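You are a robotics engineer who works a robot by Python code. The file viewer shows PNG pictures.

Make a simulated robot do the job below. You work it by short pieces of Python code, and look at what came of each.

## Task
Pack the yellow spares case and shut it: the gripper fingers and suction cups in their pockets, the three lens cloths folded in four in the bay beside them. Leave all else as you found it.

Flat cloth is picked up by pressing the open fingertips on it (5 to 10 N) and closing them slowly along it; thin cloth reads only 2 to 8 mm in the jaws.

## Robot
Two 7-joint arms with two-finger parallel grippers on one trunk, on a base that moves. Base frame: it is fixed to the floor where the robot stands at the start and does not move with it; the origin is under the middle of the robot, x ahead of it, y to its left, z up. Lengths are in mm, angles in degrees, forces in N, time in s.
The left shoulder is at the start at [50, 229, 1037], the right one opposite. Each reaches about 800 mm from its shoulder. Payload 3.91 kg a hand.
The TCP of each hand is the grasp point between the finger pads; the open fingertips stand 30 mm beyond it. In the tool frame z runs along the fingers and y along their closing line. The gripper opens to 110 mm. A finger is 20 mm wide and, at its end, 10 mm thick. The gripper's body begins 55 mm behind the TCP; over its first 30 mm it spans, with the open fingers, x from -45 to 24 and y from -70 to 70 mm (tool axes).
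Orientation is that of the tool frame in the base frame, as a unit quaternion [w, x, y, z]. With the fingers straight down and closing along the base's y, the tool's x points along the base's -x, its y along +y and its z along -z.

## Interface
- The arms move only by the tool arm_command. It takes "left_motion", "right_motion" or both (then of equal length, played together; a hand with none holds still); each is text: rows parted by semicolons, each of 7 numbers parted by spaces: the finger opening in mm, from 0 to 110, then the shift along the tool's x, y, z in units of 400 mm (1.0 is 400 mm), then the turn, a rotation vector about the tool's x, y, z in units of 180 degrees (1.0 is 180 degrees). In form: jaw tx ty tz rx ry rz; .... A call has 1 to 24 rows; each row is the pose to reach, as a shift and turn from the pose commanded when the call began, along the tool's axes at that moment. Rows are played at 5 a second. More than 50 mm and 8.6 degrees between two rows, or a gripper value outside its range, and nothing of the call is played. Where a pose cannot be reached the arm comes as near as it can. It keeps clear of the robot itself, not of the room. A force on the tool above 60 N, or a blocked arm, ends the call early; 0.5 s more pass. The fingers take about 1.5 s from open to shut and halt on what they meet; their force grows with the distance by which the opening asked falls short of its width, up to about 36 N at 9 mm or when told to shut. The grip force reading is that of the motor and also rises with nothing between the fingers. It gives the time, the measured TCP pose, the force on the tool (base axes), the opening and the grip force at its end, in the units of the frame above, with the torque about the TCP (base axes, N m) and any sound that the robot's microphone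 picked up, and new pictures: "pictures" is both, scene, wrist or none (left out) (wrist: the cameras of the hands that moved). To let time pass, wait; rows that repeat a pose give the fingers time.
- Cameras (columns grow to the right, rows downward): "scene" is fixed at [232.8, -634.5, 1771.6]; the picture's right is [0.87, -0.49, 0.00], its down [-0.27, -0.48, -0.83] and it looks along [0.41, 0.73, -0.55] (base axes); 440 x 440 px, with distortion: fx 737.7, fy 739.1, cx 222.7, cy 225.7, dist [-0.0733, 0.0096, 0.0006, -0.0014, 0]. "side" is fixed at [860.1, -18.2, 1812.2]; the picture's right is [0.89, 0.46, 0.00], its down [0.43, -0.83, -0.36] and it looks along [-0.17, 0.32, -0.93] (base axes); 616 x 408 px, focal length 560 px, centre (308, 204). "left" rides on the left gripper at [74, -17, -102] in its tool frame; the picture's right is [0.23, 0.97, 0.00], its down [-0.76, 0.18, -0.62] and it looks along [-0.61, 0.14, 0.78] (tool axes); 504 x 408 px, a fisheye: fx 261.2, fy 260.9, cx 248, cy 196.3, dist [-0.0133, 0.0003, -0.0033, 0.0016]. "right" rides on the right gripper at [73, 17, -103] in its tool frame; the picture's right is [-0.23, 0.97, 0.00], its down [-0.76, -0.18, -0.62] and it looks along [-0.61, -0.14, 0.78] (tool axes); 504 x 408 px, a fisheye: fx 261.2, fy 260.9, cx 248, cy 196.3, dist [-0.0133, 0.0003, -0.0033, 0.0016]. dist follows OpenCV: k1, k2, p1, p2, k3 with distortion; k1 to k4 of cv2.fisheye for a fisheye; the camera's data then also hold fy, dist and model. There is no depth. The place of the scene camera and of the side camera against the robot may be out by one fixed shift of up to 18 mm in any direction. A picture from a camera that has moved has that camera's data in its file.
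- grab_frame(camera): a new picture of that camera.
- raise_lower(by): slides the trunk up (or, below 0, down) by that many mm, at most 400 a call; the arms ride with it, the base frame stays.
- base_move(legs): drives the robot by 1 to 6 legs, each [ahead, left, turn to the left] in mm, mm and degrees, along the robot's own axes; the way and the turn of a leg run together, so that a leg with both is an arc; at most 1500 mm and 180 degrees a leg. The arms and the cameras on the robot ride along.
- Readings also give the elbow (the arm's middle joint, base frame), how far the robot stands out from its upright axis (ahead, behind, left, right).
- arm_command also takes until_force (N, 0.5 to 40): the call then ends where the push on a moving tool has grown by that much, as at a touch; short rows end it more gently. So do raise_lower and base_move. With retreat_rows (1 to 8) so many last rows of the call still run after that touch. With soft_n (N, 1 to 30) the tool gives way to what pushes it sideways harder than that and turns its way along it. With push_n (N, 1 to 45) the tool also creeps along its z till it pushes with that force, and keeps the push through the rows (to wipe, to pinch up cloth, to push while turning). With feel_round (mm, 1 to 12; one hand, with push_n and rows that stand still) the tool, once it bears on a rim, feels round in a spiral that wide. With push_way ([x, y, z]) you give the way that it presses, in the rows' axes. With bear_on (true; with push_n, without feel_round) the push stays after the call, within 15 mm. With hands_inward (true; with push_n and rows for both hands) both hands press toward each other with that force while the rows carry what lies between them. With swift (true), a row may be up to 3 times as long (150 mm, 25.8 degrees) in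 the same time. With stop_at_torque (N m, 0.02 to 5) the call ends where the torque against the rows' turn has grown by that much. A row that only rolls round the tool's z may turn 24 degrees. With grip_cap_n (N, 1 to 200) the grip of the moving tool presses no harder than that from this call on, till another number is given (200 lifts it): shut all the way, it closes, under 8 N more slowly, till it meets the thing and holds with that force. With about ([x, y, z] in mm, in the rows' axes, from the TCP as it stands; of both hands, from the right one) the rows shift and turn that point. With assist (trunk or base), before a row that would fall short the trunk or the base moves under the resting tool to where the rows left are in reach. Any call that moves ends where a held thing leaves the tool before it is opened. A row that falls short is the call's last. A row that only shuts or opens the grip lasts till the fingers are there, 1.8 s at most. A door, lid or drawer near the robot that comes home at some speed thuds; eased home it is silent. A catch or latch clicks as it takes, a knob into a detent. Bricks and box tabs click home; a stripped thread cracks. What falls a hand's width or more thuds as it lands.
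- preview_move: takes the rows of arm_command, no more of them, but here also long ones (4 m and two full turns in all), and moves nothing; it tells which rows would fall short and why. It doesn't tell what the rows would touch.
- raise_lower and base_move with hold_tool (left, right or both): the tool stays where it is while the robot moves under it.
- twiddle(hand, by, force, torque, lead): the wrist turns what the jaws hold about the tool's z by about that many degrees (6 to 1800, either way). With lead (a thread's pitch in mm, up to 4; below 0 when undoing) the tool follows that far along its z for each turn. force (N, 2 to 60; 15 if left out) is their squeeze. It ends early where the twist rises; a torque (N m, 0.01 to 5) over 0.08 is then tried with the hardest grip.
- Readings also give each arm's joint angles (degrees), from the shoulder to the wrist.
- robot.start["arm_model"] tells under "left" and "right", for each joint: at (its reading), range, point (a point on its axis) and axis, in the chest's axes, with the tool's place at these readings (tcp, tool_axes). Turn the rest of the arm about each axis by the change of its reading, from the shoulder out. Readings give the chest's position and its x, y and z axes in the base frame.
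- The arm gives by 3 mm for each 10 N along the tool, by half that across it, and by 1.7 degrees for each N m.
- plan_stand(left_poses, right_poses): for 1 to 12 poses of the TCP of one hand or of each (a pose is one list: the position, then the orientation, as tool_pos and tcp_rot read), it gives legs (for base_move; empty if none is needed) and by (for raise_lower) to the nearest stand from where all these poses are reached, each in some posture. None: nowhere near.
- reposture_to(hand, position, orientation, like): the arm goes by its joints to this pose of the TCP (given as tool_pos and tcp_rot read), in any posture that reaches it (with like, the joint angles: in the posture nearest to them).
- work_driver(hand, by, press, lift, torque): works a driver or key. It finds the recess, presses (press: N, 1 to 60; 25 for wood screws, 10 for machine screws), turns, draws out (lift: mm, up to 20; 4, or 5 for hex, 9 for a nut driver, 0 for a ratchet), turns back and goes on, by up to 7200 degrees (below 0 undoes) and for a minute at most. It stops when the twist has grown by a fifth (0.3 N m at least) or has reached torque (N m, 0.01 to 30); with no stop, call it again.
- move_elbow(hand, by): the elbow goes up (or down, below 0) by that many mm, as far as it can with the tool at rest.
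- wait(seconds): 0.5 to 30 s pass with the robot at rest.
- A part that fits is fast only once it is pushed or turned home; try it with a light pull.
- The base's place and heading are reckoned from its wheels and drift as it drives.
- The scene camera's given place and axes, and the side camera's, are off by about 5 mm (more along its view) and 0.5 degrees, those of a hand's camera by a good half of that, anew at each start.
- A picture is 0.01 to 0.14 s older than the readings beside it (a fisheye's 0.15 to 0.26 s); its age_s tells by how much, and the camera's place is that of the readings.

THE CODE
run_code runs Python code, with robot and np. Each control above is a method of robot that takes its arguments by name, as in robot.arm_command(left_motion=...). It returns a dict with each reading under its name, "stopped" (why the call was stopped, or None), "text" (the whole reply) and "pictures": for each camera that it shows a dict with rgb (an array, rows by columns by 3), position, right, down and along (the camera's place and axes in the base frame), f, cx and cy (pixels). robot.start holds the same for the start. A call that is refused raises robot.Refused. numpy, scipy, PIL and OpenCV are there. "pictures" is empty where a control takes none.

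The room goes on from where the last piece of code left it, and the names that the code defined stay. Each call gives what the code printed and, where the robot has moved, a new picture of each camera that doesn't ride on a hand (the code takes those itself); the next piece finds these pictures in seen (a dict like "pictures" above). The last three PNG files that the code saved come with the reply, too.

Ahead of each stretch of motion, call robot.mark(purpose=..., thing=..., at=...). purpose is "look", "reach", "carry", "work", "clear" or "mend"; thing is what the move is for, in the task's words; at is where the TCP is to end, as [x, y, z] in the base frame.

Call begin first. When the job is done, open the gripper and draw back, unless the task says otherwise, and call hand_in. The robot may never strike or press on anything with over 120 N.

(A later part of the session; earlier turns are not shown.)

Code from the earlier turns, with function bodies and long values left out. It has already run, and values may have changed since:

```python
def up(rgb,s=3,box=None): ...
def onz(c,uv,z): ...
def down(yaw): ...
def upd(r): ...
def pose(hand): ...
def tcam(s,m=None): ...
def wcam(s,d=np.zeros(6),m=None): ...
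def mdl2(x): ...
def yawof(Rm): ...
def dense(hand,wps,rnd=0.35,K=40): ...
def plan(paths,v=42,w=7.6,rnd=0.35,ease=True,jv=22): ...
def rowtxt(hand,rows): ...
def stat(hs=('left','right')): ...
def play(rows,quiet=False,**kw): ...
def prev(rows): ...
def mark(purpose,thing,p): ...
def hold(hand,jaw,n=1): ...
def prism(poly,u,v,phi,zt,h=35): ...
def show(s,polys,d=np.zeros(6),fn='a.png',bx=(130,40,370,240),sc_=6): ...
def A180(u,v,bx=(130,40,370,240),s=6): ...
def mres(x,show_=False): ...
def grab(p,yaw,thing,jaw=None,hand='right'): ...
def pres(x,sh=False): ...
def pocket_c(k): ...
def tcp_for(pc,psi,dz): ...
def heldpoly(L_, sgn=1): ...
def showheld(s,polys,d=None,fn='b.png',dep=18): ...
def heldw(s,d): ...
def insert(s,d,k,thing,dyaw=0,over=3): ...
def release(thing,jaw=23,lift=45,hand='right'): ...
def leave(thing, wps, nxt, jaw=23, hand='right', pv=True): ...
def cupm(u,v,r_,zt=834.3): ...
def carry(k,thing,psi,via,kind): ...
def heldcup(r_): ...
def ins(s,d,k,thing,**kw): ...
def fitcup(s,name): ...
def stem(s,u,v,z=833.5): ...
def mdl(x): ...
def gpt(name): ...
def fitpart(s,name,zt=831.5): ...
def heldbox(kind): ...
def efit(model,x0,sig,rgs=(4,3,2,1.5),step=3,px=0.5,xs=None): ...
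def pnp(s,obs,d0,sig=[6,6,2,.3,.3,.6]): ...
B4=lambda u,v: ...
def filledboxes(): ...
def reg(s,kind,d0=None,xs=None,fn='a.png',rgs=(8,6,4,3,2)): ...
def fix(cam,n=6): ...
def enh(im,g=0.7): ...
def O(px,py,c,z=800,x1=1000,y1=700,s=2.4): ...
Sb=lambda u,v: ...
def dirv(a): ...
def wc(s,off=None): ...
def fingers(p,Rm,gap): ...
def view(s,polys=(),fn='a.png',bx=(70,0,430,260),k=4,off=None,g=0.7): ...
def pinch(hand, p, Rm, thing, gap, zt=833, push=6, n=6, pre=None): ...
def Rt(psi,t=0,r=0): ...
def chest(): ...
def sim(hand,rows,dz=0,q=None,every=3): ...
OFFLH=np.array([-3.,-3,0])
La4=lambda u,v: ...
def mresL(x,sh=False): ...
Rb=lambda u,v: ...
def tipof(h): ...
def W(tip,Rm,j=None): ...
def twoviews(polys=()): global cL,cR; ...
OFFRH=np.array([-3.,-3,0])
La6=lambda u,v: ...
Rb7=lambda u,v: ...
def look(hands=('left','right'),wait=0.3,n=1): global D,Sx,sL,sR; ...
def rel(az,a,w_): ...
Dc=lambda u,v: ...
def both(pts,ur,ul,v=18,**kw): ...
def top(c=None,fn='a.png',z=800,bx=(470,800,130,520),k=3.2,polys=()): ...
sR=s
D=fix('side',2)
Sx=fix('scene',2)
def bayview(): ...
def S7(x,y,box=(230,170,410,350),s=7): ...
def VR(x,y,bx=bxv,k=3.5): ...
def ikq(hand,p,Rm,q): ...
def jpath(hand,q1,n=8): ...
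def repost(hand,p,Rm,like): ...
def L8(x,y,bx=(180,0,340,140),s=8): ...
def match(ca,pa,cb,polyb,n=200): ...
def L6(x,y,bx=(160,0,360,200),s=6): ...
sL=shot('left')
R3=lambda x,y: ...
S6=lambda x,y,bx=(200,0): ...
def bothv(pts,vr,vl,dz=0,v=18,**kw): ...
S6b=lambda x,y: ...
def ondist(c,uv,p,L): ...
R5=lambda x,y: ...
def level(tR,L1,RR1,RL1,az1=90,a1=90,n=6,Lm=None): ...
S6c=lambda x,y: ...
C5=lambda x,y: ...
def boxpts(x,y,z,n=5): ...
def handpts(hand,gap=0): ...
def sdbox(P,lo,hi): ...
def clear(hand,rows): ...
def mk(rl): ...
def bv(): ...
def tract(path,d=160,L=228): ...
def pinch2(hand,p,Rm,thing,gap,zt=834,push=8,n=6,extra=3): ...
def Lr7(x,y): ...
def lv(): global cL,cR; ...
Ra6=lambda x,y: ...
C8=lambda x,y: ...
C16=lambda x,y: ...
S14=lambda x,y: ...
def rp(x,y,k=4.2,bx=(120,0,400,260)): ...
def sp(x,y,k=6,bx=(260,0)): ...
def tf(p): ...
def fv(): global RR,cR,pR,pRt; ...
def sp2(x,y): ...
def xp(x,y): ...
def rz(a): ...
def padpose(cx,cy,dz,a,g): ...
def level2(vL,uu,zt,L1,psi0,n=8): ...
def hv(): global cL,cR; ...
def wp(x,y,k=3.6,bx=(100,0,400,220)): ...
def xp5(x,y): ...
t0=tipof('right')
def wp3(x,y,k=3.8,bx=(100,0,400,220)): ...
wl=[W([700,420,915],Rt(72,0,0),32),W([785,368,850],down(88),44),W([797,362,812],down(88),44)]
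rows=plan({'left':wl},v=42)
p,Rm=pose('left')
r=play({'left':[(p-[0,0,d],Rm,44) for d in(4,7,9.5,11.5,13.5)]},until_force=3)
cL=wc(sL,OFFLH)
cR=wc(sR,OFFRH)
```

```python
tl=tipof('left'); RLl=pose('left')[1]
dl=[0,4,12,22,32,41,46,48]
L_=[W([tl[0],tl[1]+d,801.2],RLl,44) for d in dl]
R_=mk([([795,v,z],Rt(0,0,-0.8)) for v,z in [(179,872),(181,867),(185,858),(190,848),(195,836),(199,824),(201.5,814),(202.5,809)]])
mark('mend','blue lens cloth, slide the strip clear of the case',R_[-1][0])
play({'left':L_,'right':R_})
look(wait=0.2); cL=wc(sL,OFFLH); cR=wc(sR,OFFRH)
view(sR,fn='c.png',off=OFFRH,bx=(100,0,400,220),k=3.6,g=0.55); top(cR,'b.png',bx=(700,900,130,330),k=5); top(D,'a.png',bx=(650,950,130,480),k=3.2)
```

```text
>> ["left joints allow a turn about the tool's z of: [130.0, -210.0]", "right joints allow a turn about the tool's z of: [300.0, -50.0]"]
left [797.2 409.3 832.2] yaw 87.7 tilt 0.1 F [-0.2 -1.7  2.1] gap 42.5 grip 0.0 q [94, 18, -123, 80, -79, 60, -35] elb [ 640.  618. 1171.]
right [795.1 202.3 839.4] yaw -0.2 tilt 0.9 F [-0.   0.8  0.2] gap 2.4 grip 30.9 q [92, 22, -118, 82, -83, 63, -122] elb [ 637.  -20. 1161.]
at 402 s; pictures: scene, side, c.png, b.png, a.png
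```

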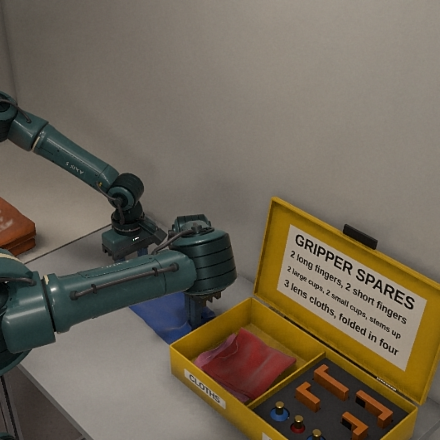

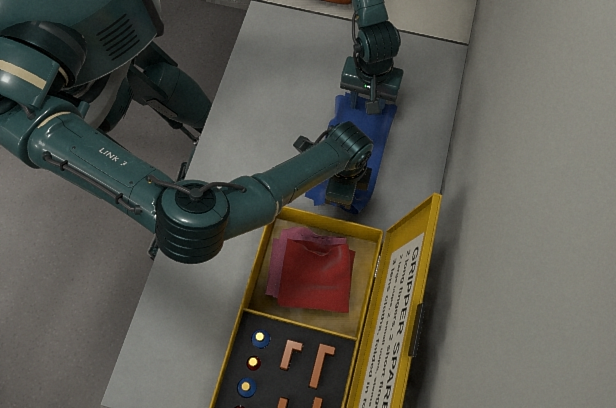

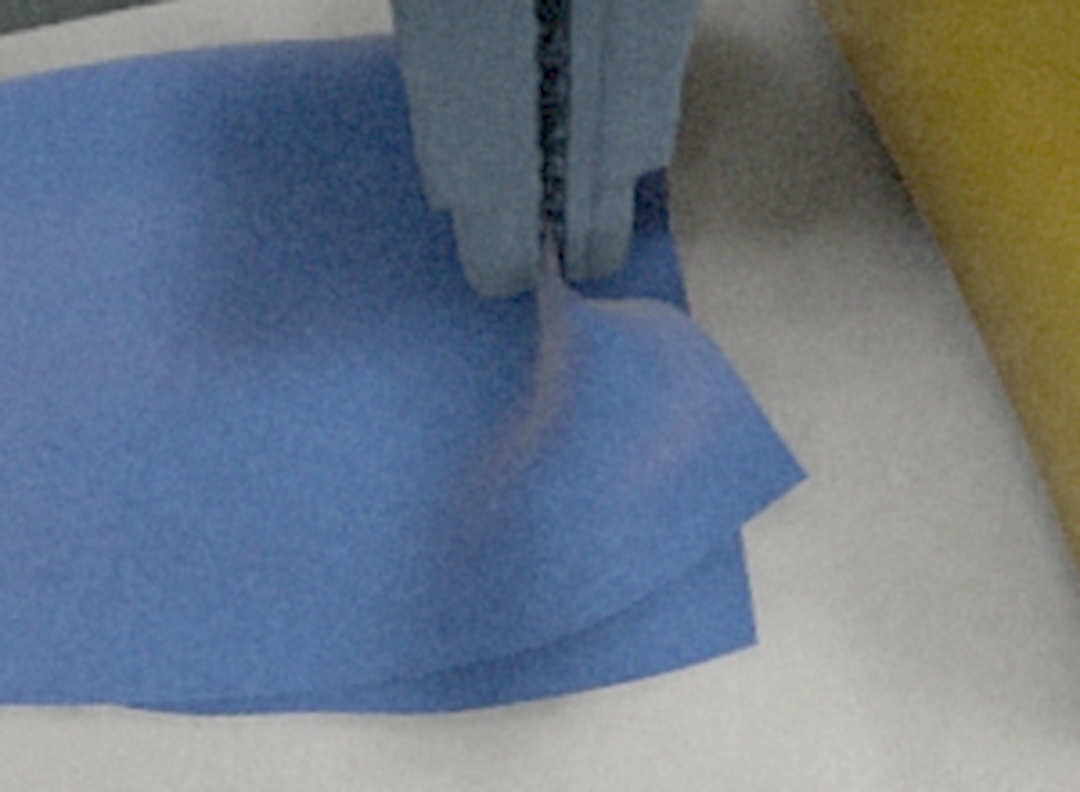

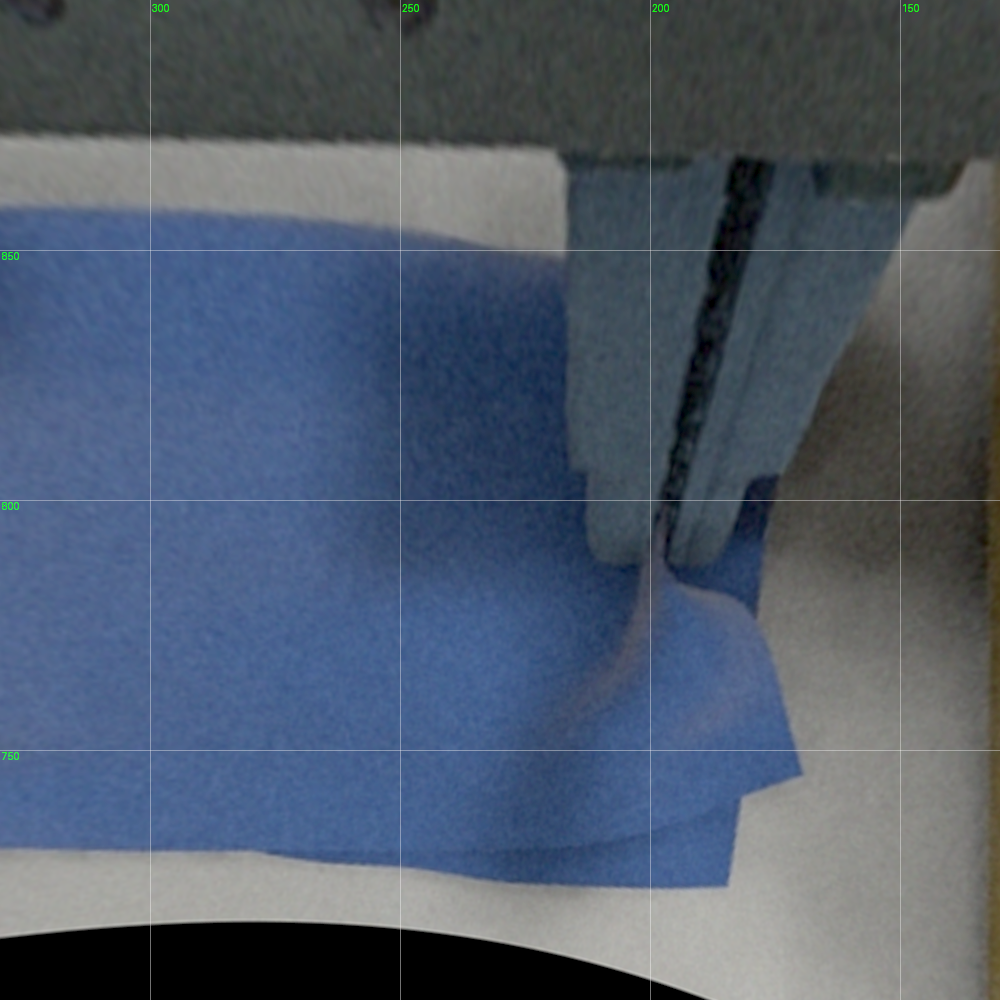

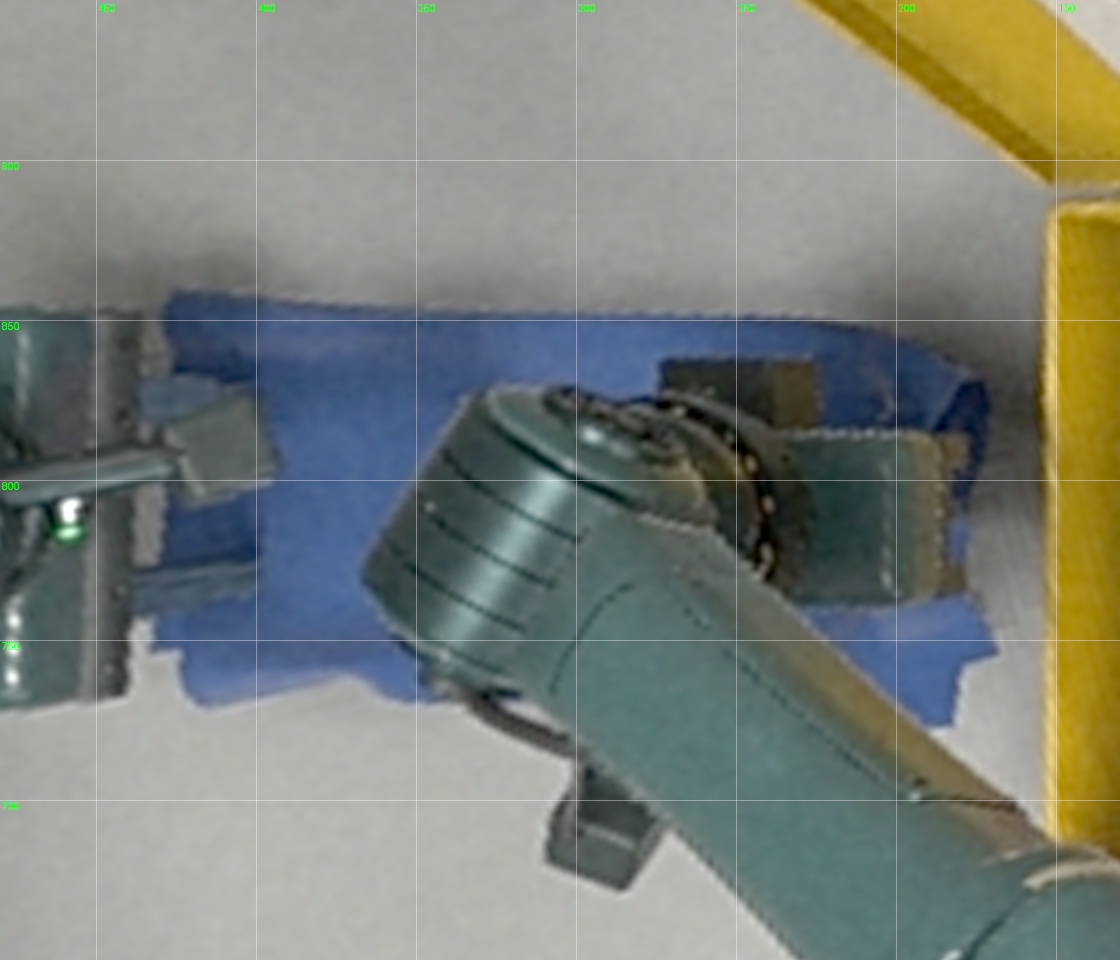

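```python
tl=tipof('left'); RLl=pose('left')[1]
wl=[W(tl+[0,0,22],RLl,44),W([770,425,870],down(85),44),W([690,455,930],down(75),44),W([620,480,965],down(62),44)]
wr=[W([795,202,811],Rt(-1,0,-0.8),18),W([792,201,812],Rt(-3,0,-0.8),36),W([790,200,812],Rt(-5,0,-0.8),48),W([789,199.5,810],Rt(-5,0,-0.8),48)]
rows=plan({'left':wl,'right':wr},v=42)
print(len(rows['left']))
mark('mend','blue lens cloth, end of the strip',rows['right'][-1][0])
play(rows)
look(wait=0.3); cL=wc(sL,OFFLH); cR=wc(sR,OFFRH)
view(sR,fn='c.png',off=OFFRH,bx=(100,0,400,220),k=3.6,g=0.55); top(cR,'b.png',bx=(700,900,130,330),k=5); top(D,'a.png',bx=(650,950,130,480),k=3.2)
```

```text
8
  >> ["left joints allow a turn about the tool's z of: [130.0, -220.0]", "right joints allow a turn about the tool's z of: [290.0, -50.0]"]
left [618.7 479.9 993.7] yaw 62.0 tilt 0.4 F [-0.6 -0.2  0.1] gap 42.5 grip 0.1 q [123, 48, -121, 132, -77, 72, -42] elb [ 530.  755. 1271.]
right [789.3 198.8 839.8] yaw -4.9 tilt 0.7 F [ 0.   0.2 -0.2] gap 46.6 grip 0.3 q [93, 22, -118, 84, -83, 63, -116] elb [ 635.  -24. 1163.]
at 404 s; pictures: scene, side, c.png, b.png, a.png
```

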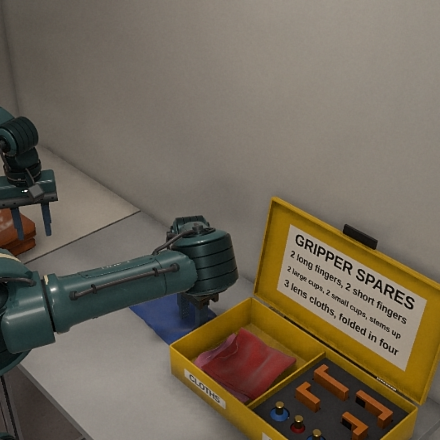

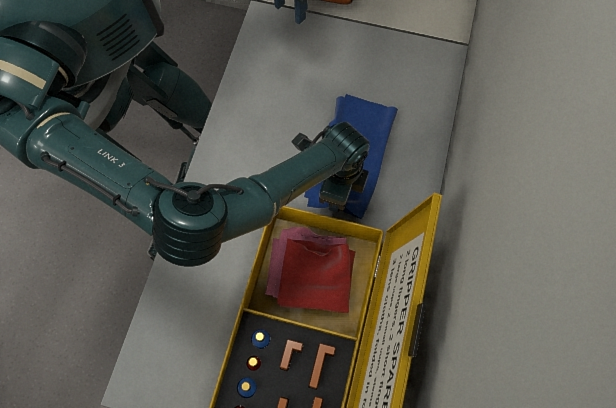

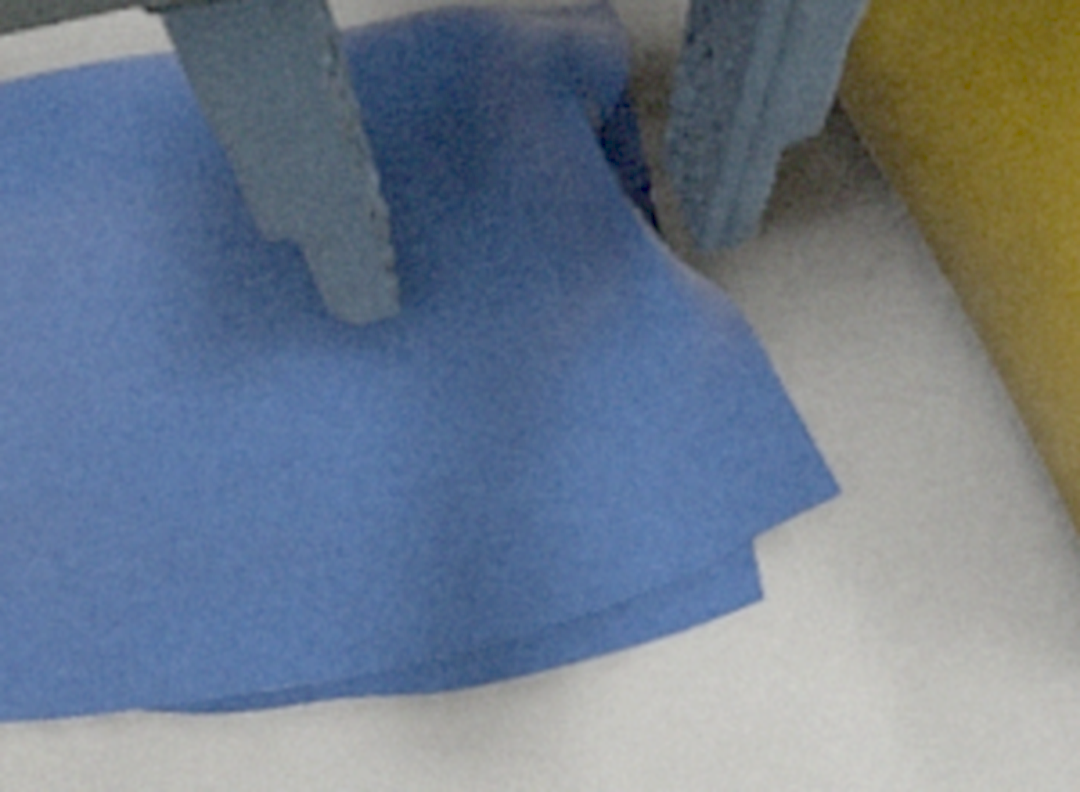

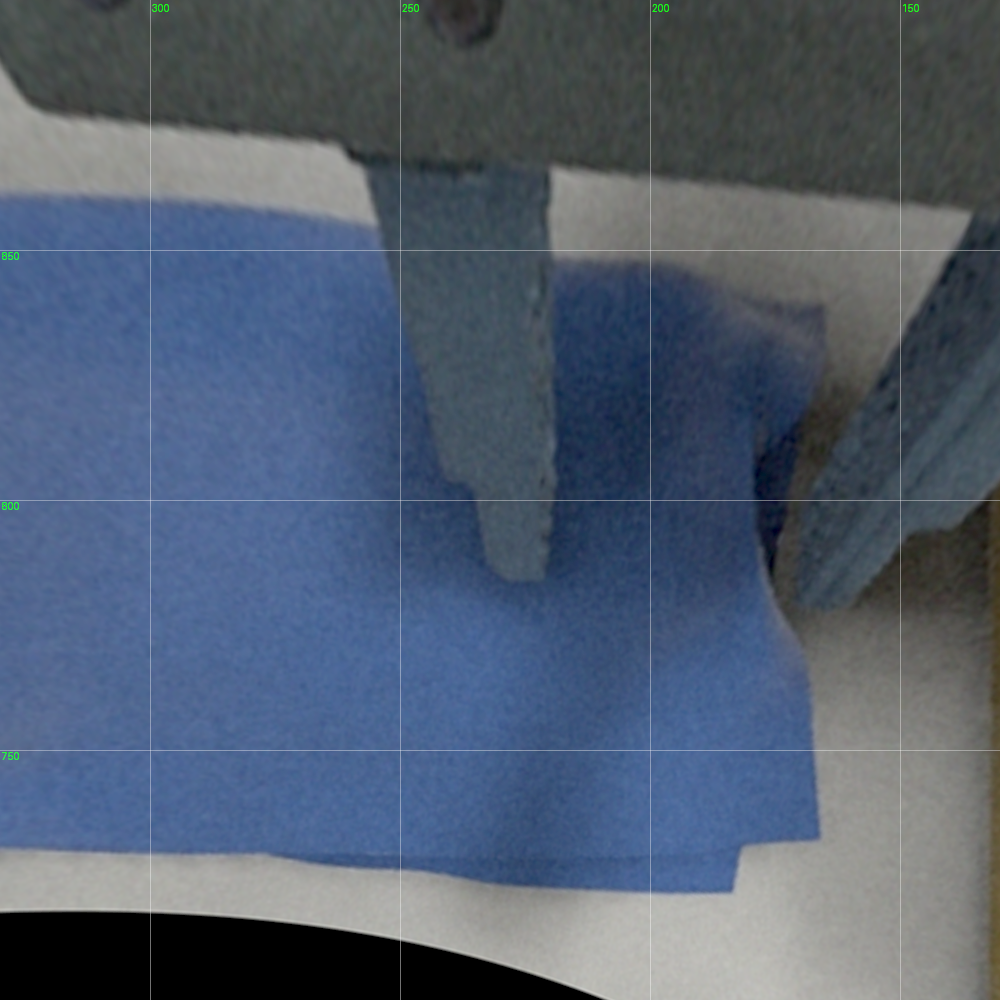

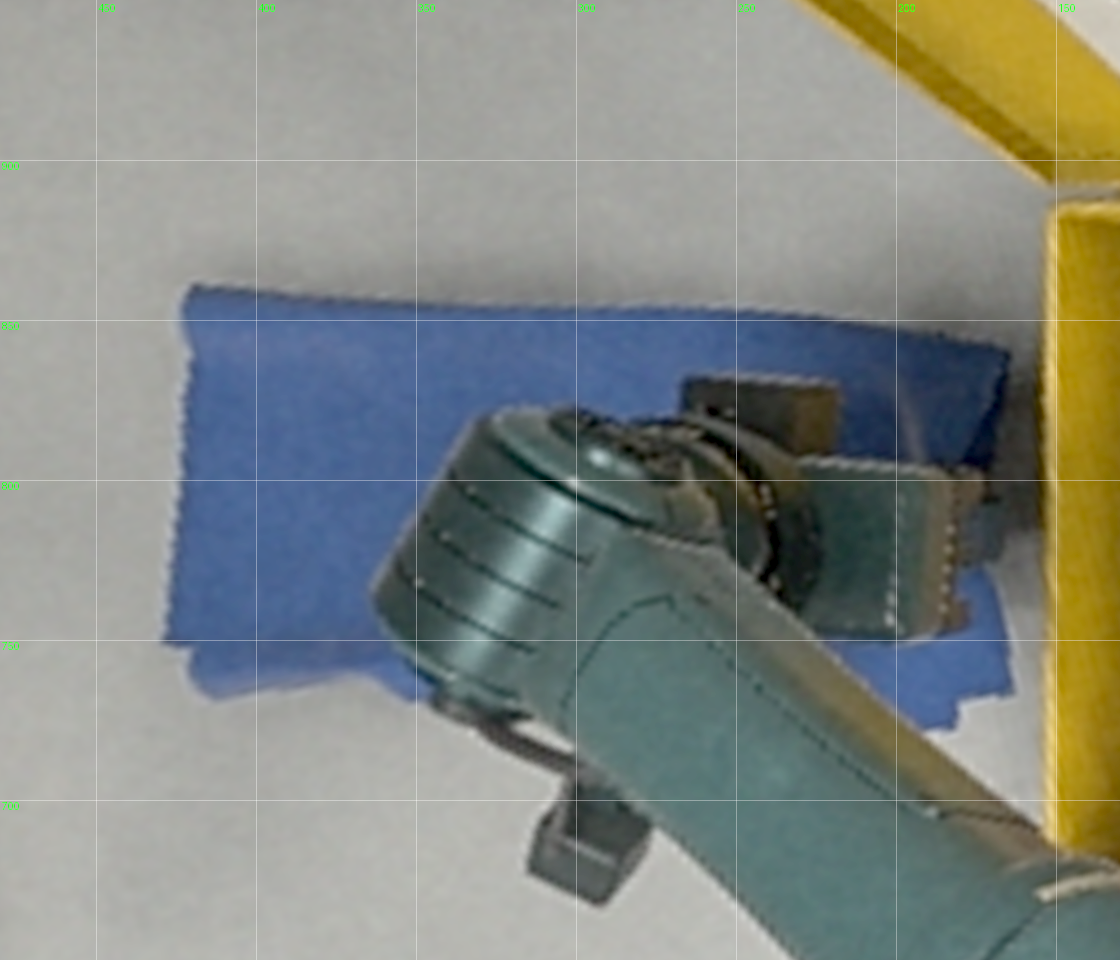

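```python
s=pinch2('right',[792,197],Rt(-5,0,-0.8),'blue lens cloth, end of the strip',48,n=8,extra=5)
look(wait=0.1); cR=wc(sR,OFFRH)
view(sR,fn='b.png',off=OFFRH,bx=(130,0,370,200),k=4.5,g=0.55); enh(up(Sx['rgb'],6,(100,240,260,370)),0.55).save('c.png'); top(D,'a.png',bx=(650,950,130,480),k=3.2)
```

```text
>> ["right joints allow a turn about the tool's z of: [290.0, -50.0]"]
  >> ["right joints allow a turn about the tool's z of: [290.0, -50.0]"]
right [792.5 198.2 830. ] yaw -5.1 tilt 0.9 F [0.8 1.4 7.5] gap 4.1 grip 35.9 q [92, 22, -118, 82, -84, 62, -116] elb [ 635.  -22. 1156.]
at 414 s; pictures: scene, side, b.png, c.png, a.png
```

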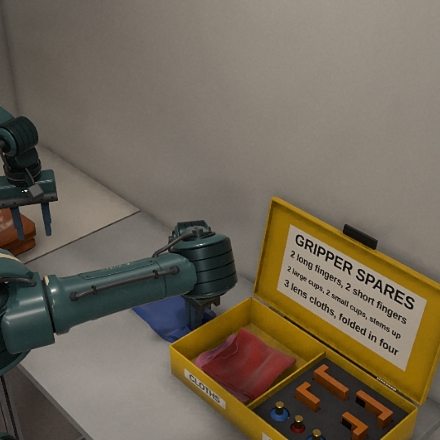

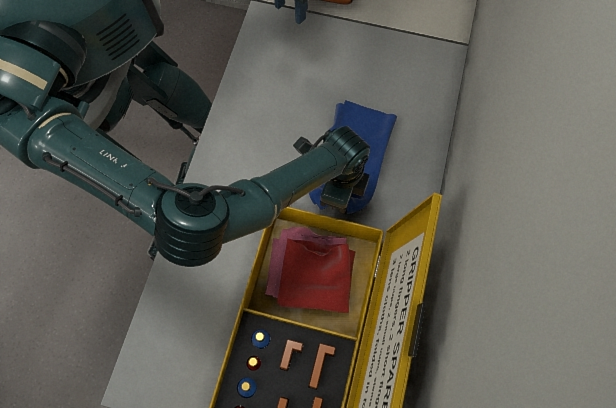

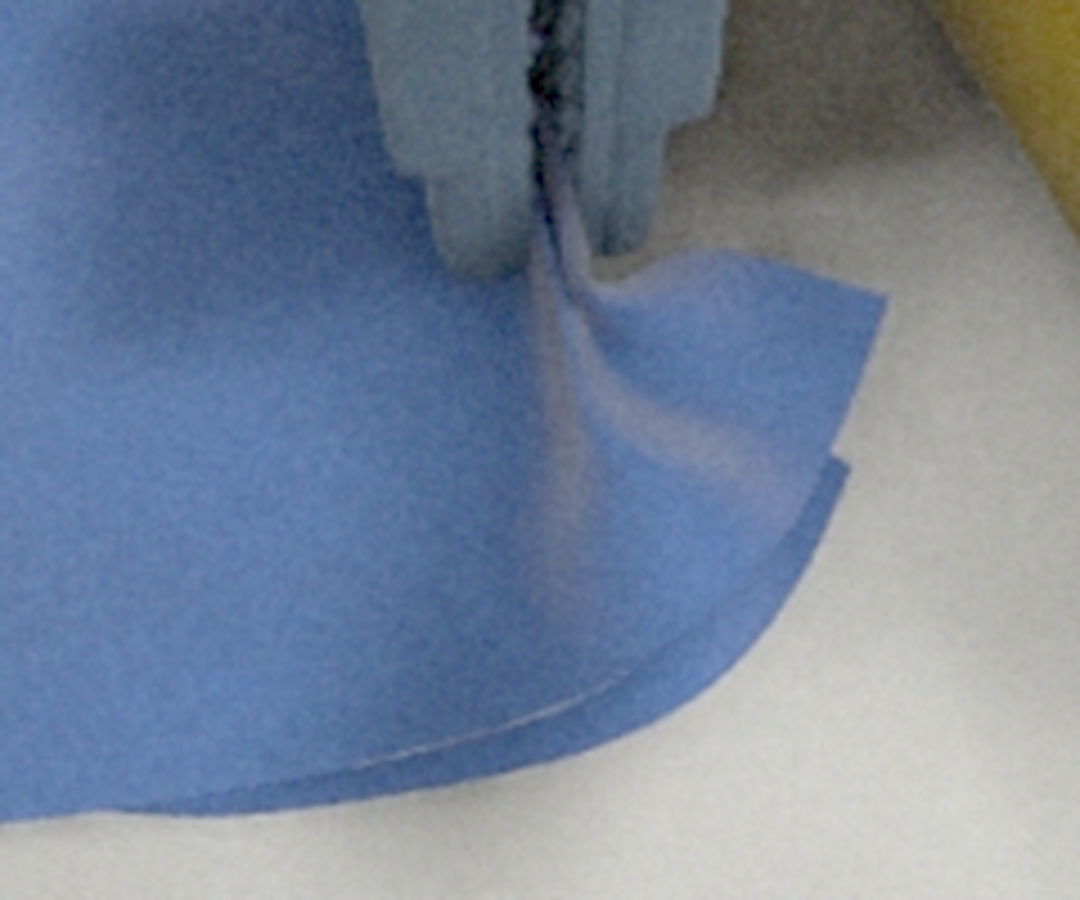

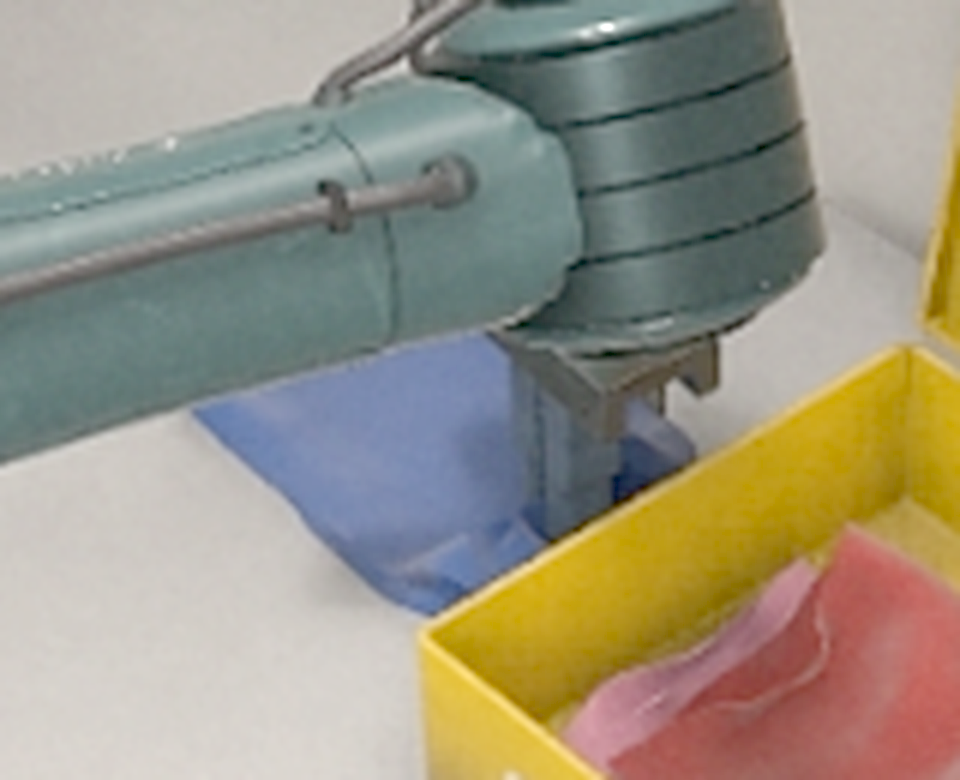

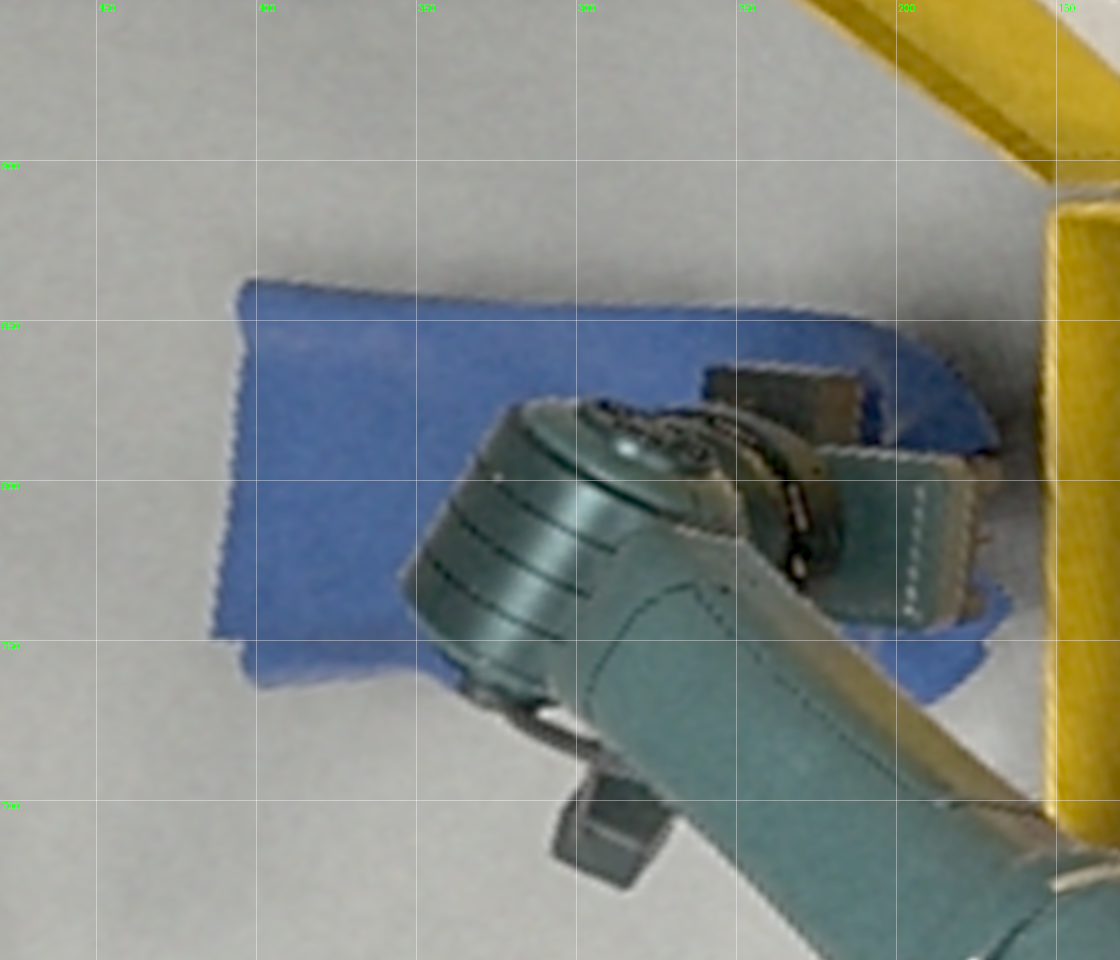

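```python
t0=tipof('right')
rows={'right':mk([(t0+[0,0,5],Rt(-5,0,-0.8)),(t0+[0,1,18],Rt(-4,0,0)),([792,199,842],Rt(-2,0,0)),([792,196,864],down(-1)),([792,192,874],down(0))])}
mark('carry','blue lens cloth, into the bay',rows['right'][-1][0])
play(rows)
look(wait=0.3); cR=wc(sR,OFFRH)
view(sR,fn='b.png',off=OFFRH,bx=(100,0,400,220),k=3.8,g=0.55); enh(up(Sx['rgb'],6,(110,250,270,380)),0.55).save('c.png'); top(D,'a.png',bx=(650,950,100,450),k=3.2)
```

```text
>> ["right joints allow a turn about the tool's z of: [300.0, -50.0]"]
right [791.1 190.8 899.7] yaw 0.2 tilt 0.3 F [-0.1  0.4 -0.2] gap 4.1 grip 35.7 q [99, 26, -115, 87, -81, 69, -122] elb [ 627.  -39. 1193.]
at 416 s; pictures: scene, side, b.png, c.png, a.png
```

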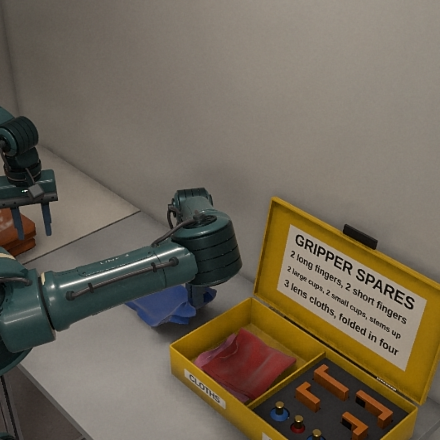

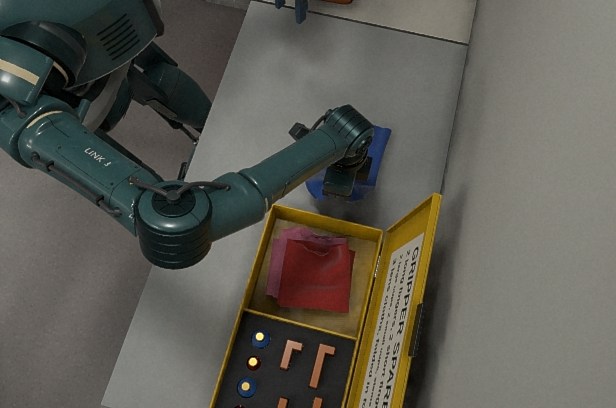

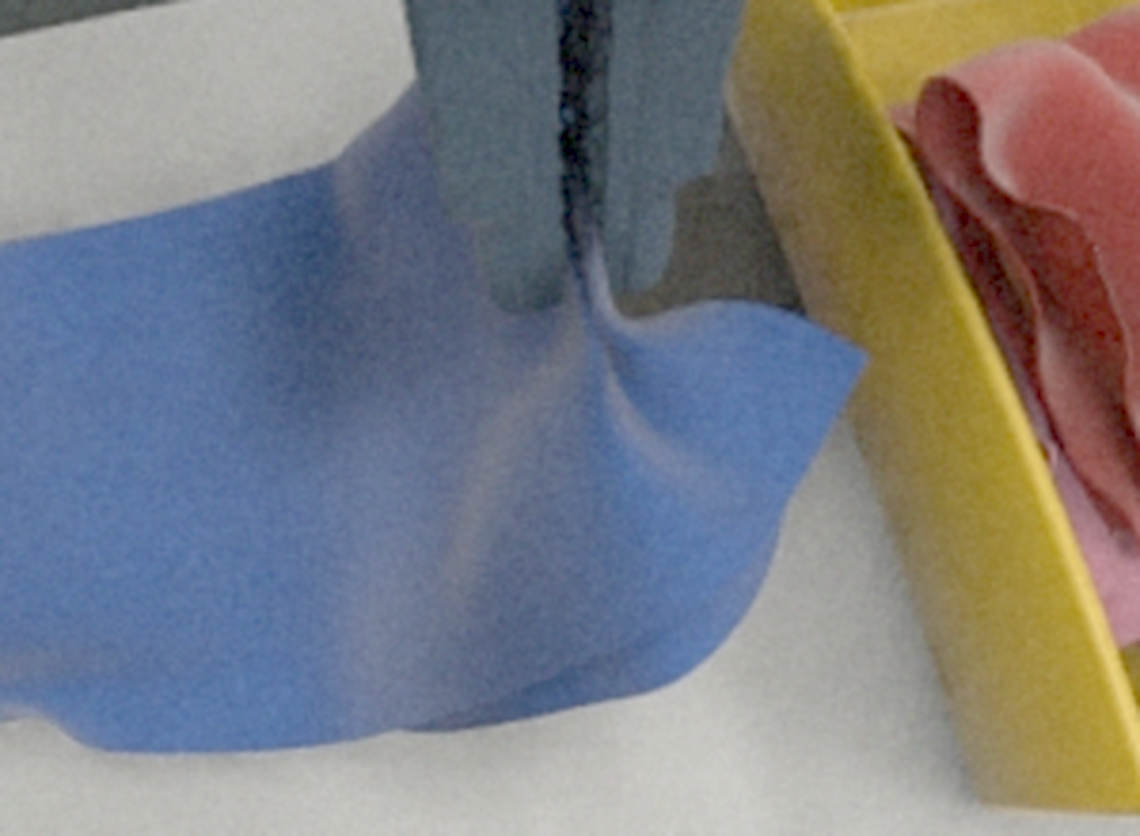

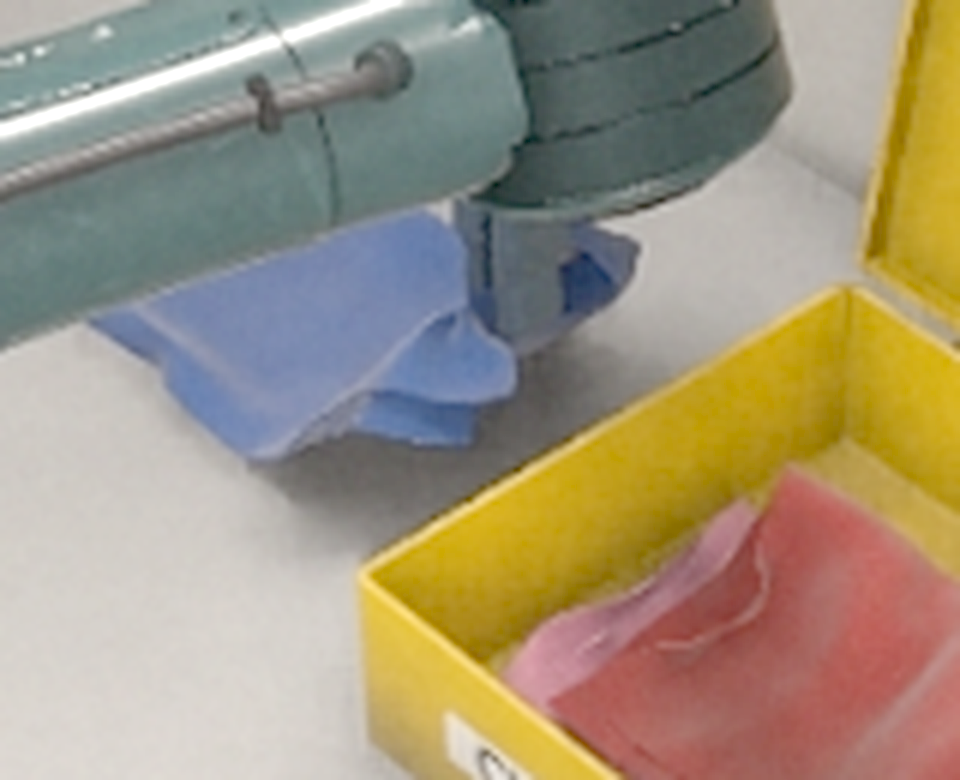

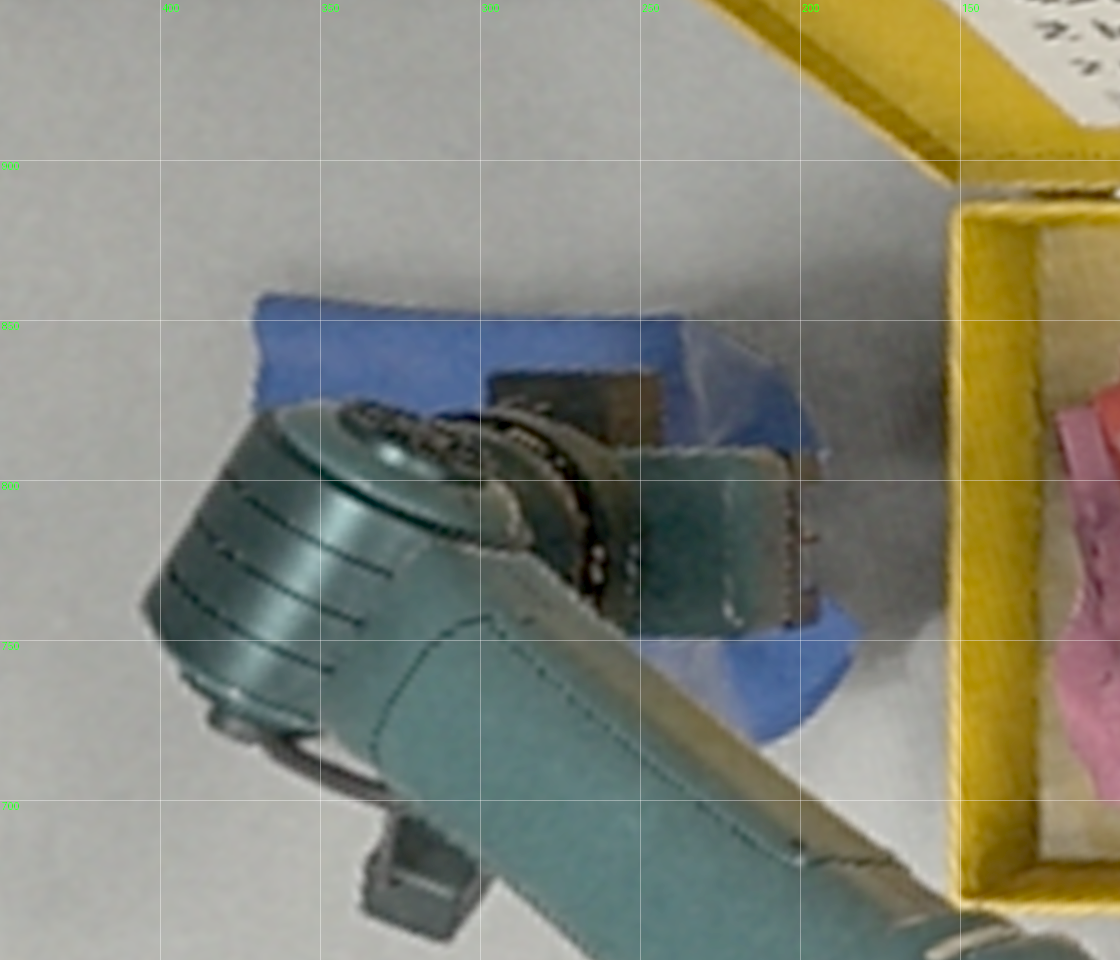

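```python
wr=[W([791,180,895],down(0),0),W([789,140,915],down(0),0),W([786,70,930],down(0),0),W([784,-55,940],down(0),0)]
rows=plan({'right':wr},v=26)
clear('right',rows['right']); r=prev(rows); assert 'every row' in r['text']
mark('carry','blue lens cloth, into the bay',rows['right'][-1][0])
play(rows)
bv()
```

```text
right clearance {'lid': (72, 0), 'left': (42, 1), 'front': (102, 1), 'back': (89, 1), 'parts': (72, 10), 'wall': (146, 0)}
preview 12 rows: every row is in reach
  >> ["right joints allow a turn about the tool's z of: [330.0, -20.0]"]
right [783.9 -55.7 969.2] yaw 0.1 tilt 0.1 F [ 0.3  0.1 -0.3] gap 4.1 grip 35.9 q [110, 58, -118, 89, -79, 80, -152] elb [ 514. -175. 1211.]
at 419 s; pictures: scene, side, b.png, c.png, a.png
```

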